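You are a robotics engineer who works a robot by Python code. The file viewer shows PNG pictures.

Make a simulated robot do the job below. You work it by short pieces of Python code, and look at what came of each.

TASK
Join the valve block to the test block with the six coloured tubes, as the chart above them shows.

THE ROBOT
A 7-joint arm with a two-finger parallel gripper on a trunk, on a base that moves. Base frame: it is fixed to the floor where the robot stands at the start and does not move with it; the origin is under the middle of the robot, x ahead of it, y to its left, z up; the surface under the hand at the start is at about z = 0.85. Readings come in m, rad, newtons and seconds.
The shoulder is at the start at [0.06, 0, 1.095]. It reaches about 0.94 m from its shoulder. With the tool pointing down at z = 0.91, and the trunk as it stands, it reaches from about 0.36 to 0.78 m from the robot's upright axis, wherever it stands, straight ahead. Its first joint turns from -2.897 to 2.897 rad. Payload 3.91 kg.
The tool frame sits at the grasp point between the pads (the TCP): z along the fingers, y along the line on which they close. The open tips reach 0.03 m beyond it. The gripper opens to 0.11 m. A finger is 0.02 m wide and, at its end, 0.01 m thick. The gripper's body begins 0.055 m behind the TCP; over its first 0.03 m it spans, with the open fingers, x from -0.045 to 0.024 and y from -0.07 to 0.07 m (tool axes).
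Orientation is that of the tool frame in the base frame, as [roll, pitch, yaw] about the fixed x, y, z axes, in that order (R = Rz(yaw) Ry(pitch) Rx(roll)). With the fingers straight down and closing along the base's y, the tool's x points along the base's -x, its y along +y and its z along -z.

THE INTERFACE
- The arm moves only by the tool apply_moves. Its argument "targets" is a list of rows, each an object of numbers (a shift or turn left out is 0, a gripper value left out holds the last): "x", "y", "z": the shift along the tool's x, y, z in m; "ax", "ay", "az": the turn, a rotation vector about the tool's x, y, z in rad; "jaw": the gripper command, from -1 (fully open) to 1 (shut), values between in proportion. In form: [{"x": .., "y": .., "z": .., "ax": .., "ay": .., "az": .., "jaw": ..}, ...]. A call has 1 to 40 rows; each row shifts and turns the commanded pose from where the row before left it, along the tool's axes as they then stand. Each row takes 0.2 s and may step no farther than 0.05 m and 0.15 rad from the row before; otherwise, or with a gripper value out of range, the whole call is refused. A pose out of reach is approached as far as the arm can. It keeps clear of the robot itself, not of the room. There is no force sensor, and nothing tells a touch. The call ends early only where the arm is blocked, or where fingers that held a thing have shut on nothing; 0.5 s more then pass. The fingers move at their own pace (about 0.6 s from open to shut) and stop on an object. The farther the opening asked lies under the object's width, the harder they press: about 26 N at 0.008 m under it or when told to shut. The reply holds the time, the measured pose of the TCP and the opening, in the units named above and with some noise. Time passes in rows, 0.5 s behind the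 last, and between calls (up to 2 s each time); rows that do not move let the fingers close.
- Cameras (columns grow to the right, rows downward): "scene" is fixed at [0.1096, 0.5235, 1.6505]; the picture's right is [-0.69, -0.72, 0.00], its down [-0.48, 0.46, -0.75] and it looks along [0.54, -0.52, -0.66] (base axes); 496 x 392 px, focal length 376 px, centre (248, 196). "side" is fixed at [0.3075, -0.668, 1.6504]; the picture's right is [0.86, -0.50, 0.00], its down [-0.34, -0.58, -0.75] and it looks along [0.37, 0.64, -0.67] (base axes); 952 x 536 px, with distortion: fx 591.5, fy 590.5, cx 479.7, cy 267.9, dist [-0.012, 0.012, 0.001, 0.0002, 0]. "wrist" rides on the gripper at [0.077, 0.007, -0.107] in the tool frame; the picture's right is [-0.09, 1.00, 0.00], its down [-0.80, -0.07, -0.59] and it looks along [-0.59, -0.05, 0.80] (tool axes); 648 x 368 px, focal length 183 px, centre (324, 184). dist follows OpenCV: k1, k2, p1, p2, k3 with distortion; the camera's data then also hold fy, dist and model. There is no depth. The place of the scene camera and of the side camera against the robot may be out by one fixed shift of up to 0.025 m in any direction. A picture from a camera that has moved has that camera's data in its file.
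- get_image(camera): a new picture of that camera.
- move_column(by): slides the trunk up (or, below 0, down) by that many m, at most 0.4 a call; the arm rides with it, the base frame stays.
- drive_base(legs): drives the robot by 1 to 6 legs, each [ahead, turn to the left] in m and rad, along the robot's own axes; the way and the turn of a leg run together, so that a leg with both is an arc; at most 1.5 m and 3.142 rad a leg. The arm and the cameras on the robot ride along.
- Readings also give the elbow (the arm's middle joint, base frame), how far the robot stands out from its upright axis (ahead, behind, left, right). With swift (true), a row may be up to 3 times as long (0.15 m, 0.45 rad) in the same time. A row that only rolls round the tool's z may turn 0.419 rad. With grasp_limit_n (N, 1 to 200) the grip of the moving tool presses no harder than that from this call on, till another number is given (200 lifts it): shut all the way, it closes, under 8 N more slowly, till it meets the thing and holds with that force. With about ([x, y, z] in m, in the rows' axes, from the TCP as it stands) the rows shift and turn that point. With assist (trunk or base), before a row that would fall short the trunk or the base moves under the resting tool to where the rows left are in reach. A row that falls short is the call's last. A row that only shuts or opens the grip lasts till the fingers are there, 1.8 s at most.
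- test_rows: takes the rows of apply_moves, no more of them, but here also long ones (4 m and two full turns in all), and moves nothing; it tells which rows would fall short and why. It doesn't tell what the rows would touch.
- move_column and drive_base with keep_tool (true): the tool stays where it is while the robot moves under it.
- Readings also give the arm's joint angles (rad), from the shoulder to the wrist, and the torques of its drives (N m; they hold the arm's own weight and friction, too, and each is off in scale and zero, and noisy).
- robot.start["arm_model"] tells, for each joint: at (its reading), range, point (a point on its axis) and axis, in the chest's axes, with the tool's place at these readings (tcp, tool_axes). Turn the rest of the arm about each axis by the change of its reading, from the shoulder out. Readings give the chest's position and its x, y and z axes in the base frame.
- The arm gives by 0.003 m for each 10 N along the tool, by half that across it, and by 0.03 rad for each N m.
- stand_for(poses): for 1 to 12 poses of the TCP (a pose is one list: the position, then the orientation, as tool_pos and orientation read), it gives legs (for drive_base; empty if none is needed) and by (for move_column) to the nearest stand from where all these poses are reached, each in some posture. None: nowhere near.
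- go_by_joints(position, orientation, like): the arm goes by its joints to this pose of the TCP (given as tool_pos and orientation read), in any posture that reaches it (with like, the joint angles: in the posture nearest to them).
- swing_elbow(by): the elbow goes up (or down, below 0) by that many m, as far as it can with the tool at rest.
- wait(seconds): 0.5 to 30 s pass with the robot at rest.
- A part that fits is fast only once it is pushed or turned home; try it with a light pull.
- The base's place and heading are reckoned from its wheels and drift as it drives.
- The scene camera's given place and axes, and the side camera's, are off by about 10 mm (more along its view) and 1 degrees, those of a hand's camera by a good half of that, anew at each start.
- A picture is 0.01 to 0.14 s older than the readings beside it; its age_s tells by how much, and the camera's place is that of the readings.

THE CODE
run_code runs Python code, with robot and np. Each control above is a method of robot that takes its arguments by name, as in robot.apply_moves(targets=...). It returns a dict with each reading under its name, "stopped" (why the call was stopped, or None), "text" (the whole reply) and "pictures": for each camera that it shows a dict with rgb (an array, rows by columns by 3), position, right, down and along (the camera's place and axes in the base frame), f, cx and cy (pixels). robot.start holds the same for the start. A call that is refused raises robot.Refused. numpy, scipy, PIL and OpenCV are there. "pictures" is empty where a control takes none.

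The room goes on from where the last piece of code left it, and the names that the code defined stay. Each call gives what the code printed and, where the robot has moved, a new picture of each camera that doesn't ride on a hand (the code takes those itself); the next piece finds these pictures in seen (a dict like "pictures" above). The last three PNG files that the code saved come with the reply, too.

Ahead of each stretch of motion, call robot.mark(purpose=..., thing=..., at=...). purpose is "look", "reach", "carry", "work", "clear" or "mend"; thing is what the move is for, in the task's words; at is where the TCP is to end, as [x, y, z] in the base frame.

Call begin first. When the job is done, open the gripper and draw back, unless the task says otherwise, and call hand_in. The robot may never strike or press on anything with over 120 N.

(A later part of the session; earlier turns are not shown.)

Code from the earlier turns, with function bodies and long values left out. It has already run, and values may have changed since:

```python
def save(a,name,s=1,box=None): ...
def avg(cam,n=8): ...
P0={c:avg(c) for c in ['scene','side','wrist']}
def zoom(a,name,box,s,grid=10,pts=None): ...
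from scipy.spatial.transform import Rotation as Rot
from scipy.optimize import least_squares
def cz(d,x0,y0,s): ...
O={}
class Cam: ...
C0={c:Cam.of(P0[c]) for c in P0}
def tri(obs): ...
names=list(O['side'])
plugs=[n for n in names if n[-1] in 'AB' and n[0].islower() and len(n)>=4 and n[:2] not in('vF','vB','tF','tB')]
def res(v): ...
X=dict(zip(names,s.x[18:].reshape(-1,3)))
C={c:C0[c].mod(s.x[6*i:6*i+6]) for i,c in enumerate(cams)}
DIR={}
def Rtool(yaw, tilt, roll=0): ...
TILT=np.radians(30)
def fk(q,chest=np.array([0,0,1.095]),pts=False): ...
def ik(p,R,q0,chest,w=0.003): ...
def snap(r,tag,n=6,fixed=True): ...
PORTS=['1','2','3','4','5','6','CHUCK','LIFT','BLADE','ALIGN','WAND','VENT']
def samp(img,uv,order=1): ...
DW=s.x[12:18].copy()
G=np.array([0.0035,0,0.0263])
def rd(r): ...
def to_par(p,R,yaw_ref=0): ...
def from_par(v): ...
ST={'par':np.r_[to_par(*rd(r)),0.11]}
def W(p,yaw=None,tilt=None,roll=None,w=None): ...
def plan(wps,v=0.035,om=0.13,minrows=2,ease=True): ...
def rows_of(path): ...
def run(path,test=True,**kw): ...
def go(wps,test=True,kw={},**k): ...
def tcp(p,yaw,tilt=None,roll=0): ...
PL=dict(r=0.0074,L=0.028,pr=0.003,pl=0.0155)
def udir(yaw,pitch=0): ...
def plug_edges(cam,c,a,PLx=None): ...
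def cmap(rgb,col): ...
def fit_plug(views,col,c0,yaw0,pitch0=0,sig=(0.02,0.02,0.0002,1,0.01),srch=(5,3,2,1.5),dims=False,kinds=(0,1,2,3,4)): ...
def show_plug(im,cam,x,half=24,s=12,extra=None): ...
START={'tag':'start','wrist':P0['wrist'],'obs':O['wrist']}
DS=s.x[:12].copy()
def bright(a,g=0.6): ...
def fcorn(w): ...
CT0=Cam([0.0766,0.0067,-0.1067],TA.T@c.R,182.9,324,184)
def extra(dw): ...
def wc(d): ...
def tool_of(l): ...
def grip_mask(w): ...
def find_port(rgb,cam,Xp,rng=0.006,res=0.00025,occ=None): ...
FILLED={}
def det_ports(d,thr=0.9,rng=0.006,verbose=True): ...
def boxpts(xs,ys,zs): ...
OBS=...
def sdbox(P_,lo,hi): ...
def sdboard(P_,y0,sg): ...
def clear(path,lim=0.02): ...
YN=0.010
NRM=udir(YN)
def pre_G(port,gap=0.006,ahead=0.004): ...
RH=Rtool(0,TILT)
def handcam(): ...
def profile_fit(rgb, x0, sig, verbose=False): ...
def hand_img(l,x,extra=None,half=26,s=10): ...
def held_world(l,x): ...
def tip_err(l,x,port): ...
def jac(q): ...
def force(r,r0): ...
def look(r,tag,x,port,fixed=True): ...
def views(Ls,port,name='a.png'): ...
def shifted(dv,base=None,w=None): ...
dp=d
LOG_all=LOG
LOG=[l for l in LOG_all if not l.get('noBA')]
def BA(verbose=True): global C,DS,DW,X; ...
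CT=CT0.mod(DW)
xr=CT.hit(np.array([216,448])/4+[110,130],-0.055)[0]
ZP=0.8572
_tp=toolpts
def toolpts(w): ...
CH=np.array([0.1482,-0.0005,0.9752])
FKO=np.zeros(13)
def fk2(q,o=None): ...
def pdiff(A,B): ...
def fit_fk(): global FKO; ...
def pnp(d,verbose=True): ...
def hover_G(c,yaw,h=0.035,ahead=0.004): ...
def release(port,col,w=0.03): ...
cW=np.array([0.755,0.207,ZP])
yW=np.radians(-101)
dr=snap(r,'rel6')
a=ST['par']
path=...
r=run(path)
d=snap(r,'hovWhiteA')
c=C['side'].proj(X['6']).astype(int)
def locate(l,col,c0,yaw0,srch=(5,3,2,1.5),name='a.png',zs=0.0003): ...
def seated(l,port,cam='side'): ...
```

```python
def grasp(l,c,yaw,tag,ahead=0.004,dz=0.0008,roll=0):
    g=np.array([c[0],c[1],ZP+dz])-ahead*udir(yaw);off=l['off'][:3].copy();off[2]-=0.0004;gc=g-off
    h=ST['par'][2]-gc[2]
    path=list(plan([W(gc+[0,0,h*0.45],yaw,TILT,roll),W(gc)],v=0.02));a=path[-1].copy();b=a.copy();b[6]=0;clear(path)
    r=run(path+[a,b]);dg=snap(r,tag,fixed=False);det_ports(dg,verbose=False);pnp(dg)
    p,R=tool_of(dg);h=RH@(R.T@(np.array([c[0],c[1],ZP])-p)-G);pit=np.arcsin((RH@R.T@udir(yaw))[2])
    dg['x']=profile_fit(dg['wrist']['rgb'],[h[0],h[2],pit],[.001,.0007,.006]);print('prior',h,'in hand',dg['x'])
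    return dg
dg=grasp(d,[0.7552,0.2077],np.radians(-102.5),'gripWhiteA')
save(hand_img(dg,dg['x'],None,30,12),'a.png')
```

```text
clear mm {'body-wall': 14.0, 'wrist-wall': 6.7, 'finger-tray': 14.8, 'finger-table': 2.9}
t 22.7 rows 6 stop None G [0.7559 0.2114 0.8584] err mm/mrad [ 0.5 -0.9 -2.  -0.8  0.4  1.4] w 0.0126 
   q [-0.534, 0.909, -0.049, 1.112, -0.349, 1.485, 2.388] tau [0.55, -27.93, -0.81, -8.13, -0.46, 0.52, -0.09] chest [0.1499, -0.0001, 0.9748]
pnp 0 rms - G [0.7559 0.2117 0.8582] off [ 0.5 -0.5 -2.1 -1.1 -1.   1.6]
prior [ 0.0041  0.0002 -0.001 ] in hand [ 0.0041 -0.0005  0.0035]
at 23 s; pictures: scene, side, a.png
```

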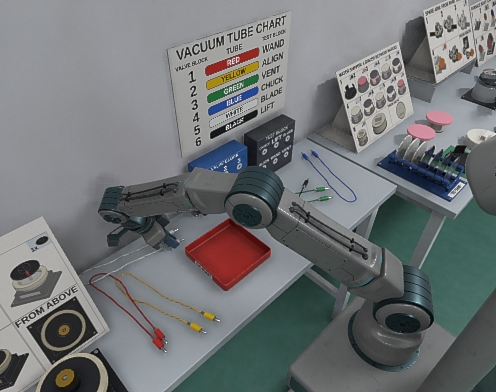

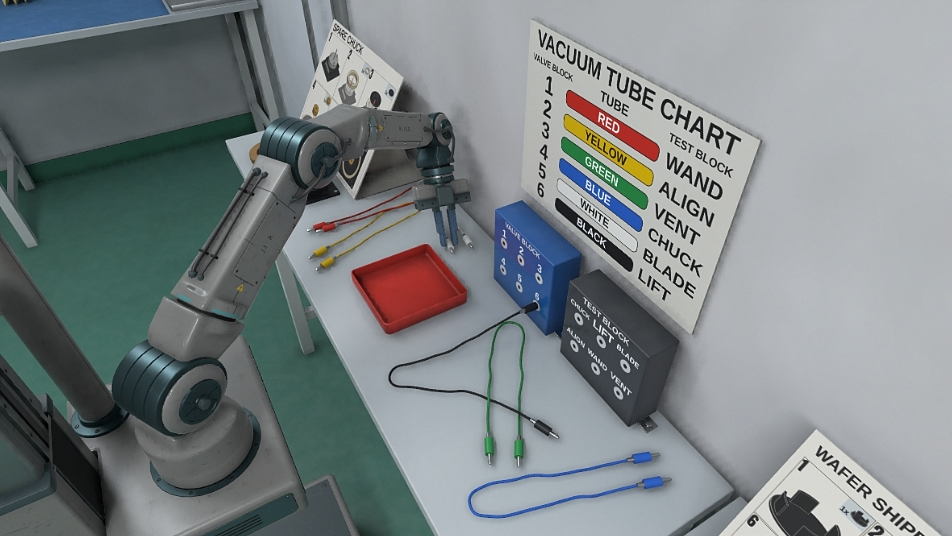

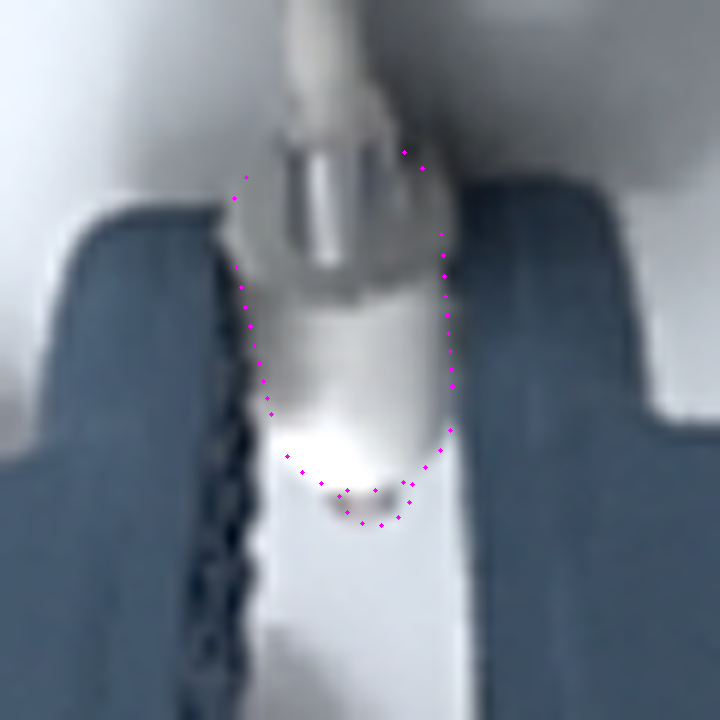

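```python
OFFZ=-0.0020
def carry(dg,col,port,mids,v=0.03,om=0.13,back=0.014,last=(0,0.003)):
    x=dg['x'];g=pre_G(port,0.005,x[0])+[0,0,-x[1]-OFFZ]
    robot.mark(purpose='carry',thing=col+' tube',at=tcp(g,YN))
    path=plan(mids+[W(g+[-back,last[0],last[1]],YN,TILT,0),W(g)],v=v,om=om);o=clear(path)
    assert min([v for k,v in o.items() if k!='finger-table']+[1])>0.002
    r=run(path);l=look(r,'pre'+port,x,port);views([l],port,'b.png');save(bright(l['wrist']['rgb']),'a.png',2)
    save(np.hstack([hand_img(dg,x,None,24,14),hand_img(l,l['x'],[wc(l).proj(X[port])],24,14)]),'c.png')
    return l
a=ST['par']
dp=carry(dg,'white','5',[W(a[:3]+[-0.004,-0.006,0.035]),W([0.705,0.10,0.94],np.radians(-65)),W([0.70,0.0,0.92],np.radians(-15))])
```

```text
clear mm {'finger-table': 2.9, 'body-wall': 14.0, 'wrist-wall': 6.7}
t 26.7 rows 18 stop None G [ 0.7465 -0.0117  0.901 ] err mm/mrad [-1.  -0.3 -1.   1.3  0.4 -2.2] w 0.0128 
   q [0.307, 0.325, 0.321, 2.053, -0.33, 0.269, 0.262] tau [0.66, -16.03, 0.74, -8.4, -0.22, -0.83, -0.08] chest [0.1498, -0.0003, 0.9742]
pnp 7 rms 0.27 G [ 0.7468 -0.0114  0.8999] off [-0.7 -0.  -2.1 -1.5 -0.  -3. ]
in hand [ 0.0035 -0.0004  0.01  ]
tip rel port mm [-6.32 -0.05  0.24] yaw,pitch deg [-0.08  0.57]
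actual-cmd mm [-0.7 -0.  -2.1]
at 27 s; pictures: scene, side, b.png, a.png, c.png
```

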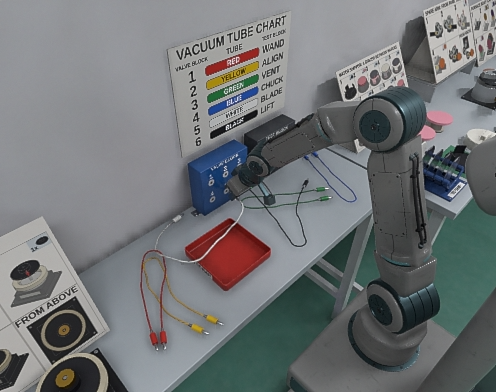

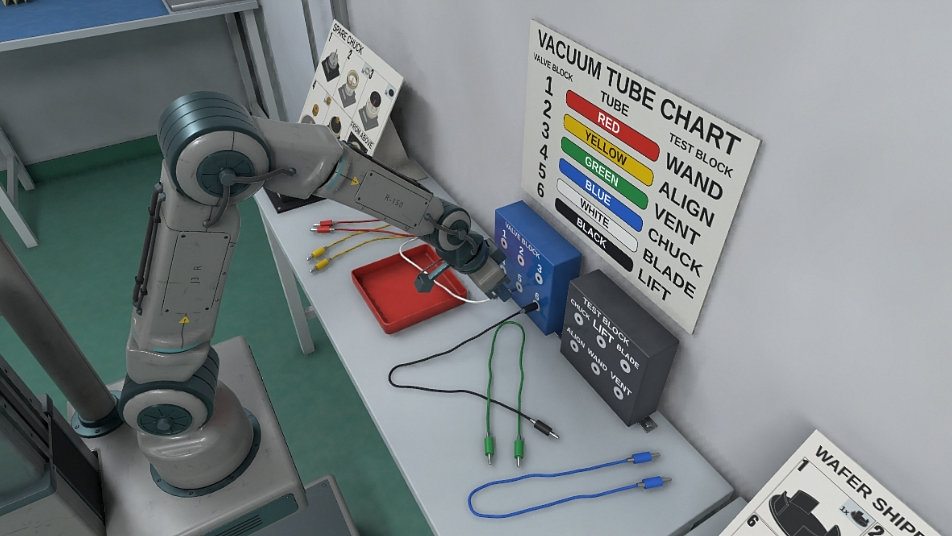

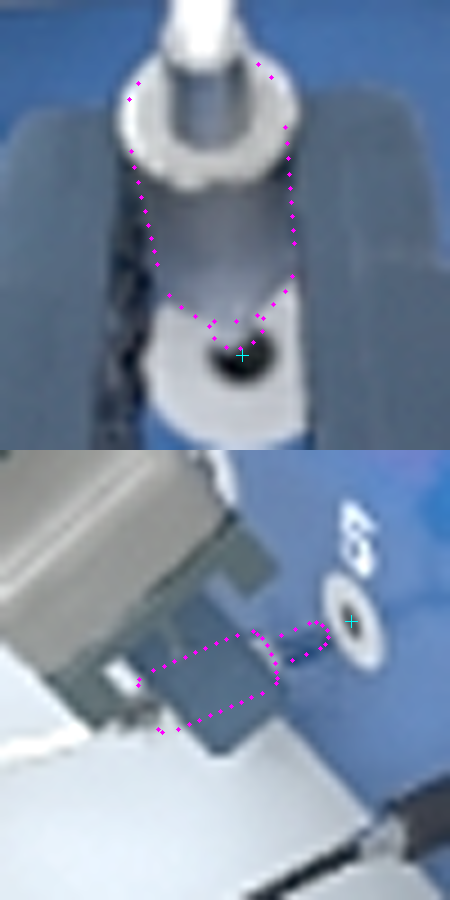

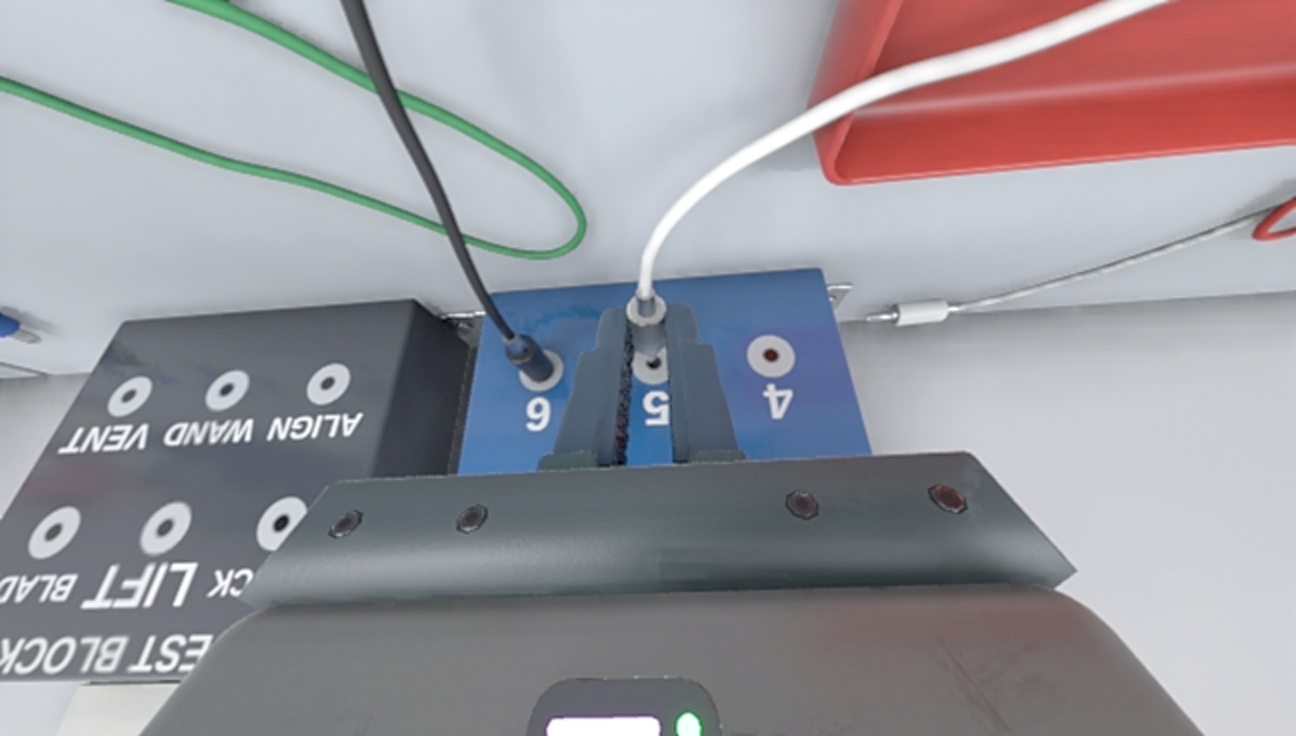

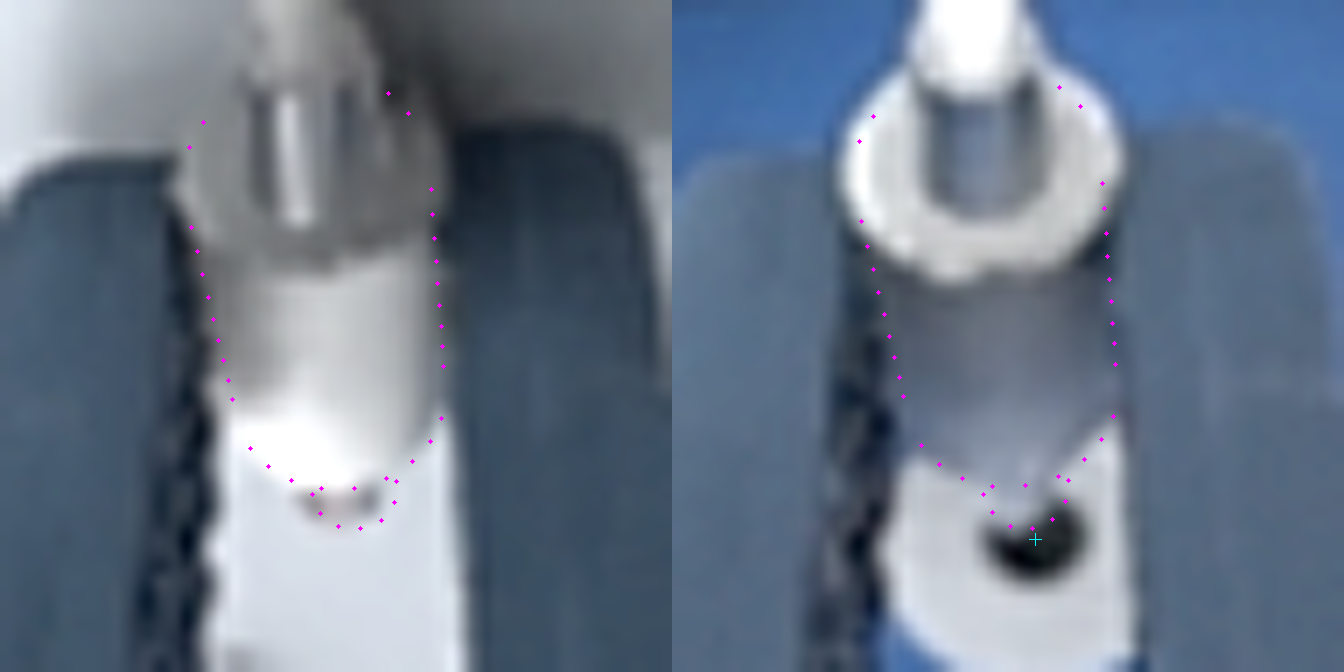

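```python
def press(dp,col,port,dy=0,dz=0,over=0.0046):
    blk='valve block port ' if port.isdigit() else 'test block port '
    robot.mark(purpose='work',thing=col+' tube into '+blk+port,at=tcp(X[port]-0.017*NRM,YN))
    t=dp['t'];D=-t[0]+0.0156+over+dp['lag'][0];cy=-t[1]+dy;cz=-t[2]-0.0003+dz
    s0=max(0.001,-t[0]-0.0035);s1=-t[0]+0.0005
    ss=[s0,s1]+list(np.linspace(s1,D,5)[1:]);print('push',round(D*1000,1),round(cy*1000,1),round(cz*1000,1))
    r=run([shifted([s_,cy,cz]) for s_ in ss]);l=look(r,'in'+port,dp['x'],port);print('force',force(r,dp['r']))
    return l
def tug(l,dp,port):
    D=l['lag'][0]-0.0023
    r=run([shifted([D*.6,0,0]),shifted([D,0,0])]);m=look(r,'pull'+port,l['x'],port);print('force',force(r,dp['r']),'hand moved mm',np.round((m['G']-l['G'])[:3]*1000,2))
    return m
def insert(dp,col,port,**k):
    l=press(dp,col,port,**k);Ls=[dp,l]
    if l['t'][0]>0.0143 and abs(l['x'][0]-dp['x'][0])<0.002: Ls.append(tug(l,dp,port))
    views(Ls,port);return Ls[-1]
d=insert(dp,'white','5',dy=0.0004)
zoom(d['scene'],'b.png',(110,180,280,360),7);
```

```text
push 25.8 0.4 -0.5
t 28.9 rows 6 stop None G [ 0.7676 -0.0112  0.9015] err mm/mrad [-5.8 -0.5  0.  -1.2 -6.6 -3.1] w 0.0127 
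   q [0.291, 0.374, 0.316, 1.97, -0.333, 0.312, 0.26] tau [1.0, -15.81, 0.85, -12.3, -0.34, -2.88, -0.09] chest [0.1464, -0.0006, 0.9748]
pnp 6 rms 0.19 G [ 0.7679 -0.0106  0.9005] off [-5.4  0.1 -1.  -1.2 -8.4 -3. ]
in hand [ 0.0035 -0.0003  0.0056]
tip rel port mm [14.8   0.57  0.48] yaw,pitch deg [-0.07 -0.16]
actual-cmd mm [-5.4  0.2 -1. ]
force [11.2092 -0.4273 -1.8701]
t 29.7 rows 2 stop None G [ 0.7683 -0.0112  0.8998] err mm/mrad [ 2.6 -0.5 -1.7  1.3 10.4 -2.2] w 0.0127 
   q [0.291, 0.363, 0.311, 1.991, -0.337, 0.281, 0.264] tau [1.19, -16.37, -0.12, -3.9, -0.1, 1.42, -0.05] chest [0.1492, -0.0003, 0.9742]
pnp 6 rms 0.34 G [ 0.7678 -0.0106  0.9   ] off [ 2.2  0.1 -1.5  0.9  9.3 -2. ]
in hand [ 0.0033 -0.0003 -0.0013]
tip rel port mm [14.49  0.58  0.39] yaw,pitch deg [0.05 0.46]
actual-cmd mm [ 2.2  0.1 -1.5]
force [-12.9421  -0.9672   2.2195] hand moved mm [-0.09 -0.06 -0.51]
at 30 s; pictures: scene, side, a.png, b.png
```

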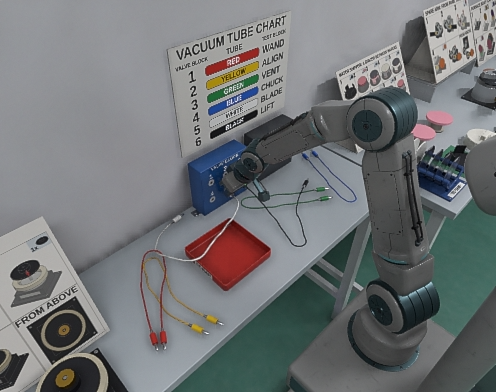

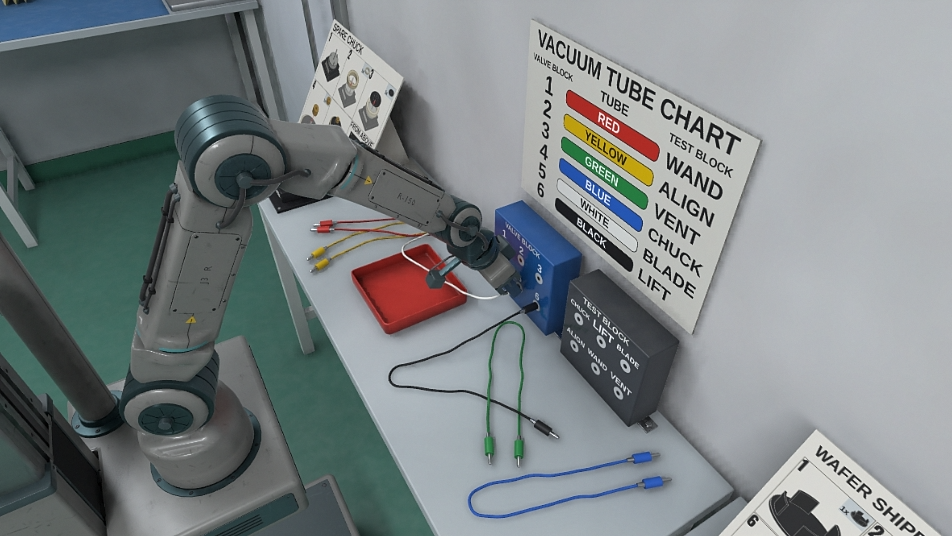

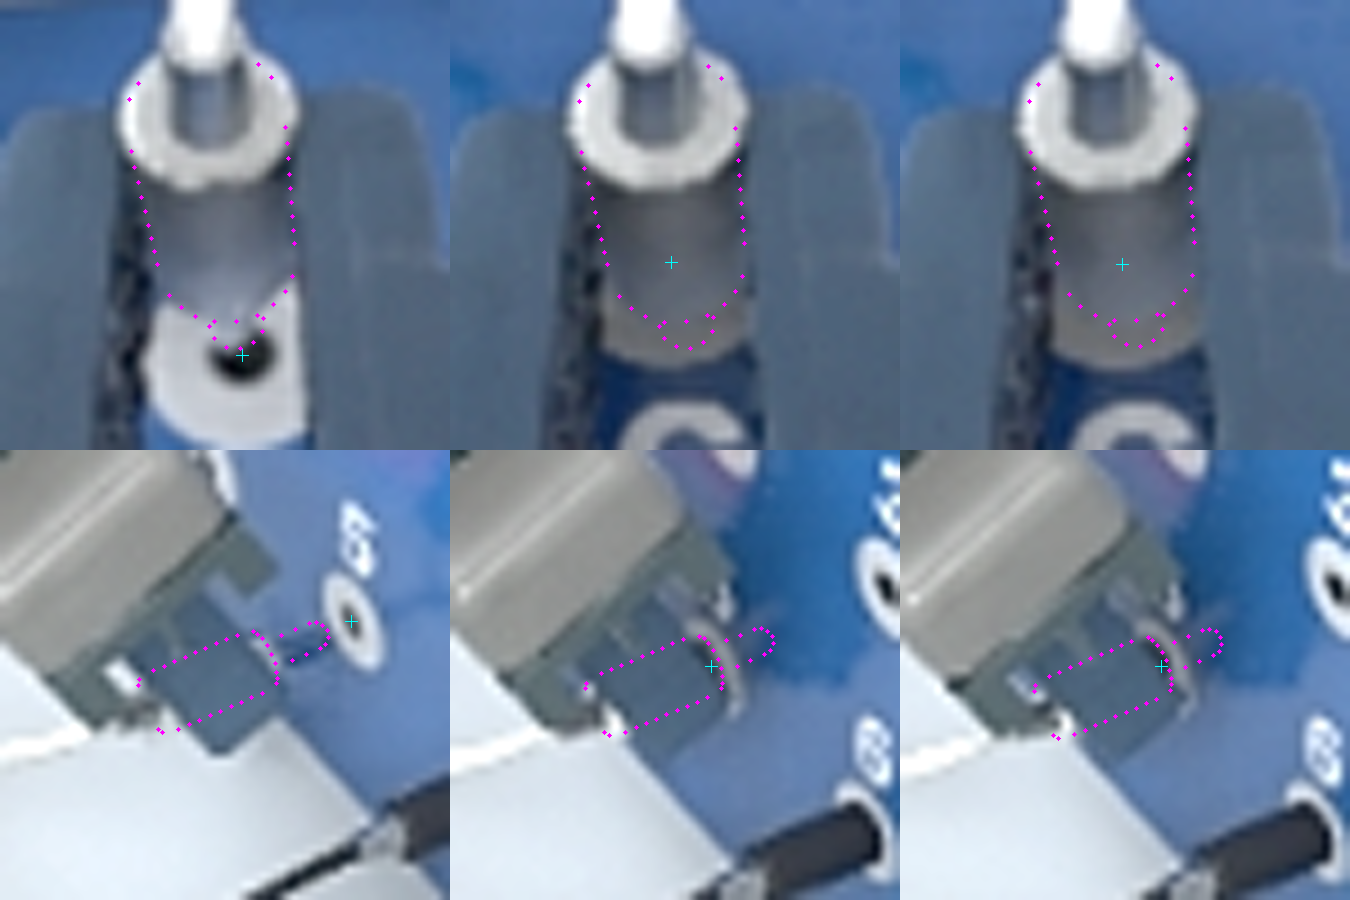

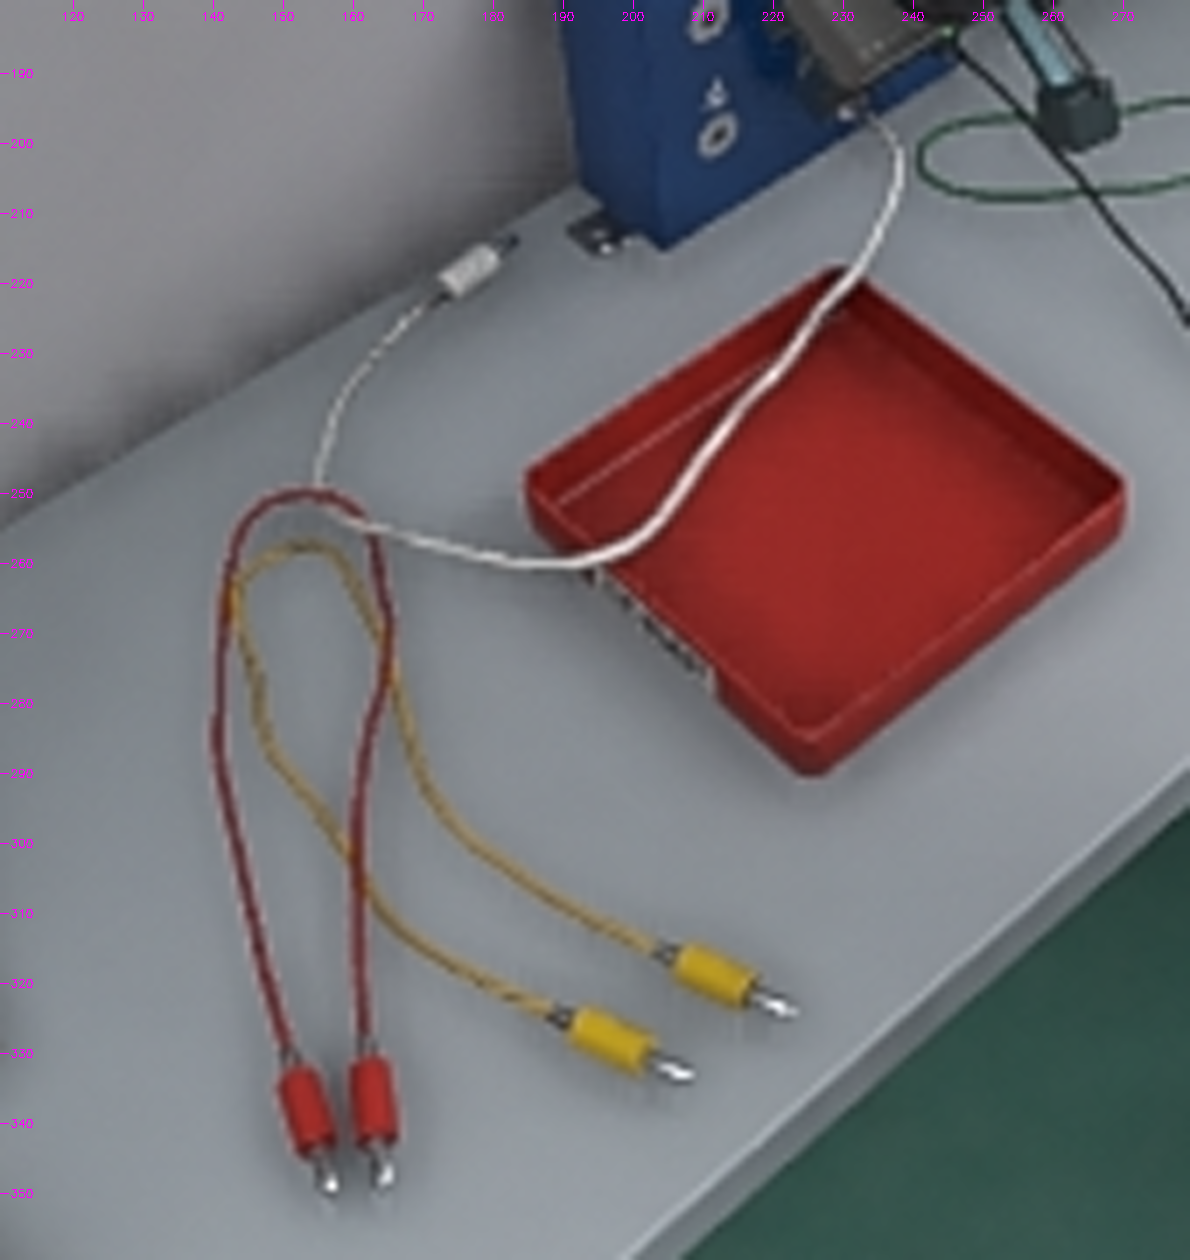

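```python
def tug(l,dp,port):
    F=np.clip((dp['r']['joint torques'][5]-l['r']['joint torques'][5])/0.2*0.5+0.5*force(l['r'],dp['r'])[0],8,18)
    D=max(l['lag'][0]-0.002,-(F/2900+0.0018))
    r=run([shifted([D*.6,0,0]),shifted([D,0,0])]);m=look(r,'pull'+port,l['x'],port);print('force',force(r,dp['r']),'hand moved mm',np.round((m['G']-l['G'])[:3]*1000,2))
    return m
def reach(col,c,yaw,mids,w=0.03,h=0.035,v=0.035,om=0.14,dry=False):
    a=ST['par']
    path=plan([W(a[:3]+[-0.017,0,0.025])]+mids+[W(hover_G(c,yaw,h),yaw,TILT,0,w)],v=v,om=om);o=clear(path)
    if dry: print(robot.test_rows(targets=rows_of(path))['text']);return path
    assert min(list(o.values())+[1])>0.002
    robot.mark(purpose='reach',thing=col+' tube',at=tcp([c[0],c[1],ZP],yaw))
    r=run(path);l=snap(r,'hov'+col);det_ports(l,verbose=False);pnp(l);save(bright(l['wrist']['rgb']),'b.png',2);return l
release('5','white')
yG=np.radians(-117.4)
d=reach('green',X['greenA'],yG,[W([0.66,-0.13,0.945],np.radians(-60))])
xg=locate(d,'green',X['greenA'],yG)
```

```text
t 30.2 rows 1 stop None G [ 0.7638 -0.0118  0.9003] err mm/mrad [-1.9 -1.  -1.1  1.8 -2.6 -1.4] w 0.0305 
   q [0.297, 0.363, 0.318, 1.993, -0.332, 0.293, 0.257] tau [0.97, -17.57, 1.62, -8.59, 0.01, -0.59, -0.11] chest [0.1491, -0.001, 0.9746]
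clear mm {'finger-valve': 5.6, 'finger-plug6': 19.8, 'finger-plug5': 8.1, 'body-valve': 17.8}
t 34.2 rows 18 stop None G [ 0.5839 -0.241   0.8937] err mm/mrad [-1.1 -1.5 -1.5 -0.3 -1.6  4. ] w 0.0305 
   q [0.14, 0.38, -0.218, 1.979, -0.55, 0.942, 2.07] tau [0.8, -17.81, -1.52, -7.11, -0.72, 0.27, -0.12] chest [0.1491, -0.0011, 0.9746]
pnp 0 rms - G [ 0.5847 -0.2401  0.8931] off [-0.4 -0.6 -2.1 -0.6 -2.   2.1]
green [ 0.5824 -0.2446  0.8568] yaw -117.8 rms 0.36
at 34 s; pictures: scene, side, b.png, a.png
```

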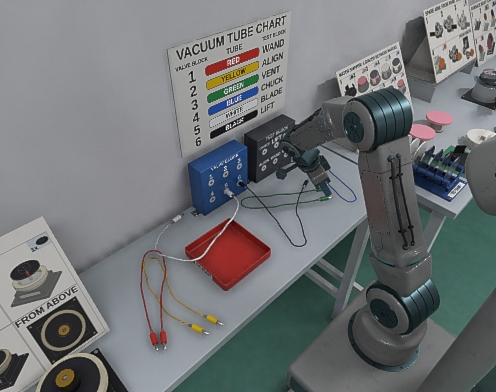

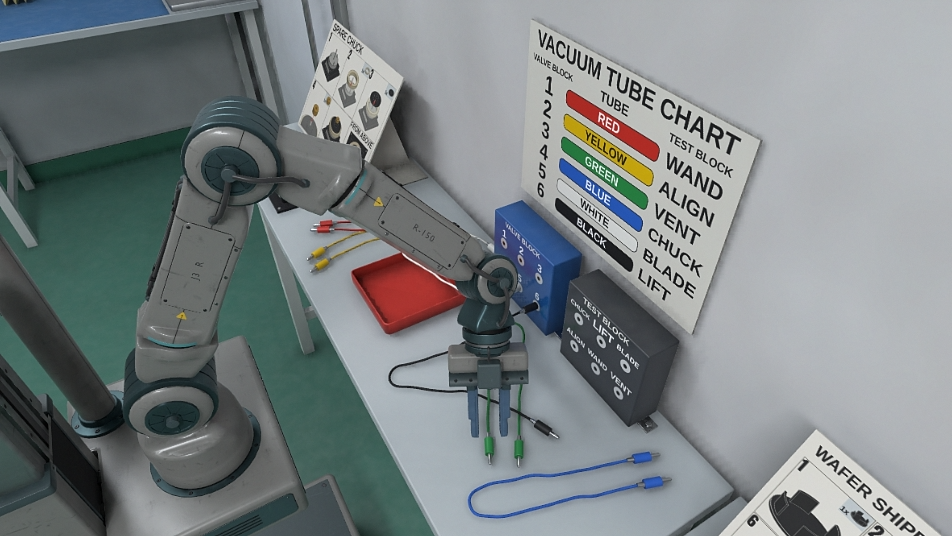

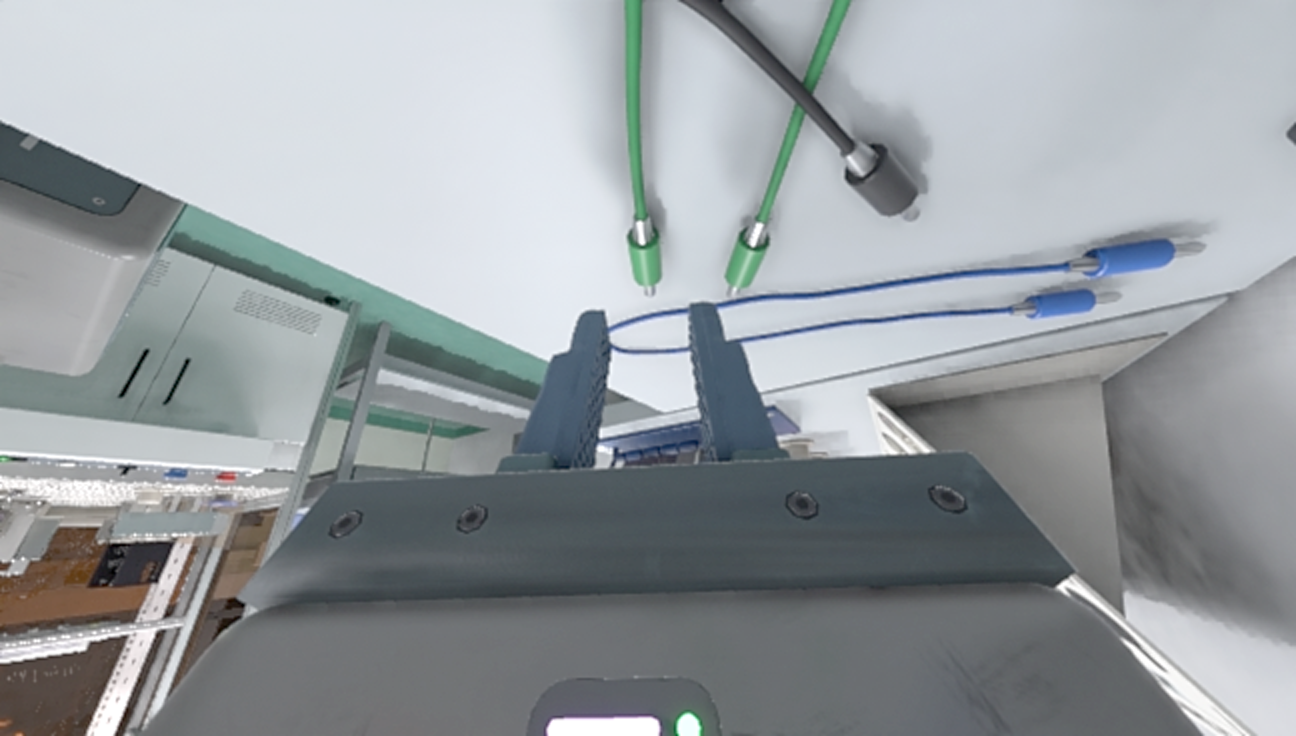

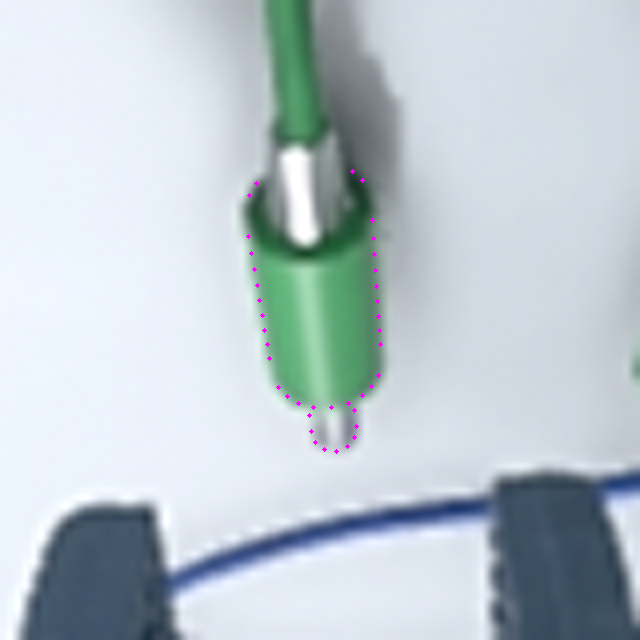

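```python
def landmarks(l,ns):
    for n in ns:
        cam=wc(l);x,e=fit_plug([(l['wrist']['rgb'],cam)],n[:-1],X[n],DIR[n],srch=(4,3,2,1.5),sig=(.01,.01,.002,1,.01),kinds=(0,1,2))
        if e<0.45: l['obs'][n]=cam.proj(x[:3])
    pnp(l)
landmarks(d,['greenA','greenB','blueA','blueB'])
xg=locate(d,'green',X['greenA'],yG,name=None)
dg=grasp(d,xg,xg[3],'gripGreenA')
assert 0.0115<dg['r']['width']<0.0138
a=ST['par']
dp=carry(dg,'green','3',[W(a[:3]+[0.002,0.006,0.035]),W([0.645,-0.13,0.97],np.radians(-55))],last=(-0.003,0.003))
```

```text
pnp 4 rms 0.72 G [ 0.5847 -0.2395  0.8926] off [-0.4  0.  -2.6 -0.7 -2.   2.4]
green [ 0.5828 -0.2433  0.8567] yaw -117.1 rms 0.39
clear mm {'finger-table': 3.6}
t 35.8 rows 6 stop None G [ 0.5847 -0.2414  0.8582] err mm/mrad [-0.3 -1.6 -2.9 -5.4  0.4  3.1] w 0.0124 
   q [0.133, 0.445, -0.229, 2.004, -0.567, 0.864, 2.117] tau [1.02, -18.29, -1.84, -6.57, -0.54, 0.45, -0.12] chest [0.1491, -0.001, 0.9746]
pnp 0 rms - G [ 0.5848 -0.2408  0.858 ] off [-0.2 -1.  -3.  -5.7  0.4  1.7]
prior [ 0.0032 -0.0006 -0.0008] in hand [ 0.0032 -0.0007  0.0008]
clear mm {'finger-table': 3.6}
t 40.3 rows 20 stop None G [ 0.7481 -0.0664  0.9646] err mm/mrad [-0.9  0.  -2.7 -5.7  2.4 -0.5] w 0.0124 
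   q [0.279, 0.23, 0.134, 1.95, 0.112, 0.447, -0.246] tau [0.8, -16.45, 0.33, -8.78, -0.01, -0.79, -0.1] chest [0.1492, -0.001, 0.9746]
pnp 9 rms 0.25 G [ 0.7487 -0.0673  0.9643] off [-0.2 -0.9 -3.  -4.7  0.9 -0.3]
in hand [ 0.0031 -0.0007 -0.025 ]
tip rel port mm [-5.37 -1.08 -1.66] yaw,pitch deg [-0.27 -1.38]
actual-cmd mm [-0.2 -0.9 -3. ]
at 40 s; pictures: scene, side, b.png, a.png, c.png
```

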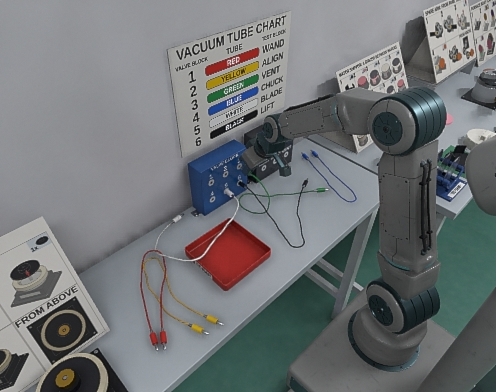

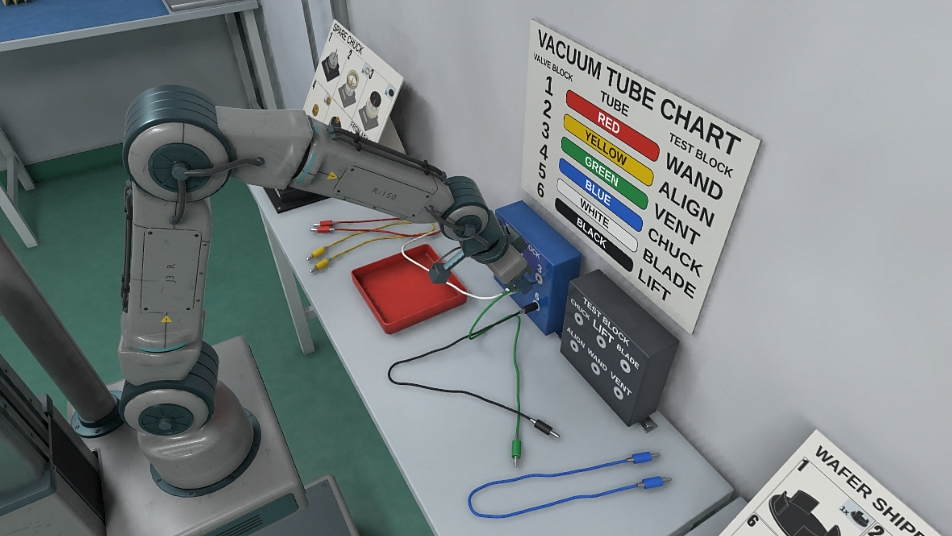

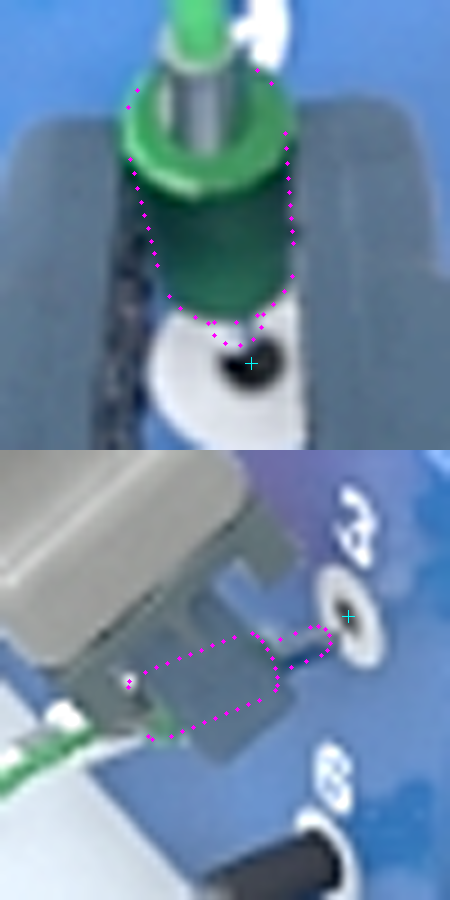

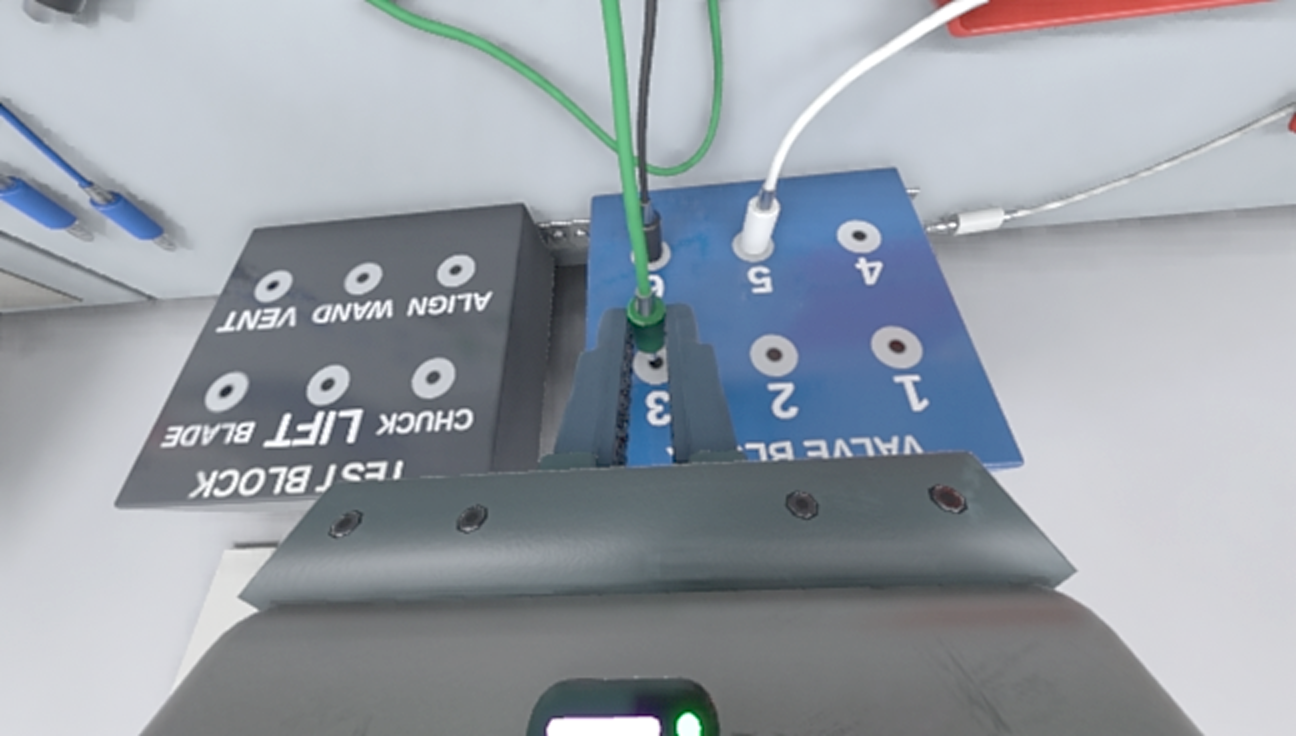

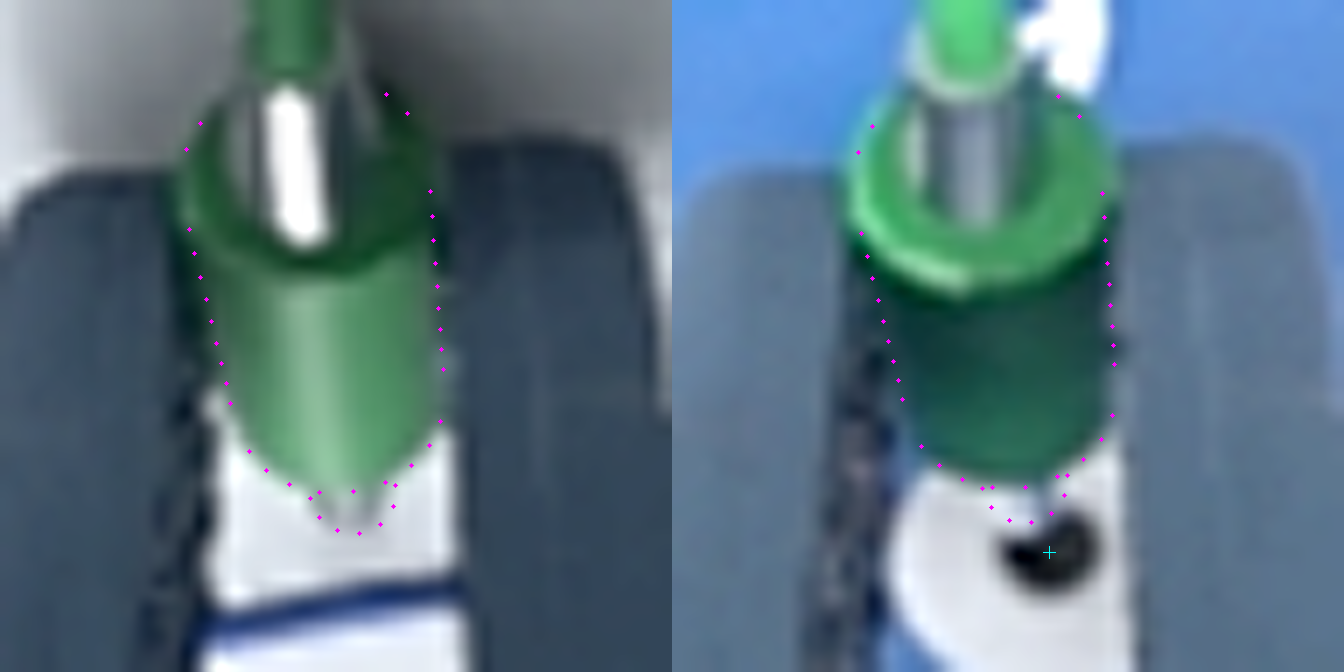

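```python
seated(dp,'5','wrist')
d=insert(dp,'green','3',dy=0.0001,dz=-0.0003)
zoom(d['side'],'b.png',(370,270,600,480),5);
```

```text
5 white gap mm 1.59 rms 0.44
push 25.3 1.2 1.1
t 41.8 rows 6 stop None G [ 0.7687 -0.0654  0.9665] err mm/mrad [ -5.6  -0.4  -1.9  -6.2 -10.6  -1.4] w 0.0124 
   q [0.248, 0.281, 0.119, 1.871, 0.08, 0.487, -0.206] tau [0.4, -16.3, 1.84, -13.93, 0.5, -3.32, -0.11] chest [0.1477, -0.0005, 0.974]
pnp 9 rms 0.13 G [ 0.7686 -0.0657  0.9663] off [ -5.7  -0.7  -2.   -5.6 -11.4  -1.1]
in hand [ 0.0033 -0.0006 -0.0119]
tip rel port mm [14.7   0.31  0.43] yaw,pitch deg [-0.32 -1.33]
actual-cmd mm [-5.7 -0.7 -2. ]
force [14.3131  0.0623 -0.329 ]
t 42.5 rows 2 stop None G [ 0.7686 -0.0654  0.9662] err mm/mrad [ 0.7 -0.3 -2.1 -4.2  2.4 -1.4] w 0.0124 
   q [0.257, 0.272, 0.124, 1.887, 0.089, 0.466, -0.218] tau [1.01, -17.29, 0.88, -8.32, 0.18, -0.28, -0.11] chest [0.149, 0.0001, 0.9742]
pnp 9 rms 0.22 G [ 0.7685 -0.0658  0.966 ] off [ 0.7 -0.8 -2.3 -4.   1.3 -1.3]
in hand [ 0.0033 -0.0006 -0.0117]
tip rel port mm [14.68  0.29  0.49] yaw,pitch deg [-0.23 -0.6 ]
actual-cmd mm [ 0.7 -0.8 -2.3]
force [-3.1011  0.6777  1.5962] hand moved mm [-0.06 -0.07 -0.33]
at 42 s; pictures: scene, side, a.png, b.png
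```

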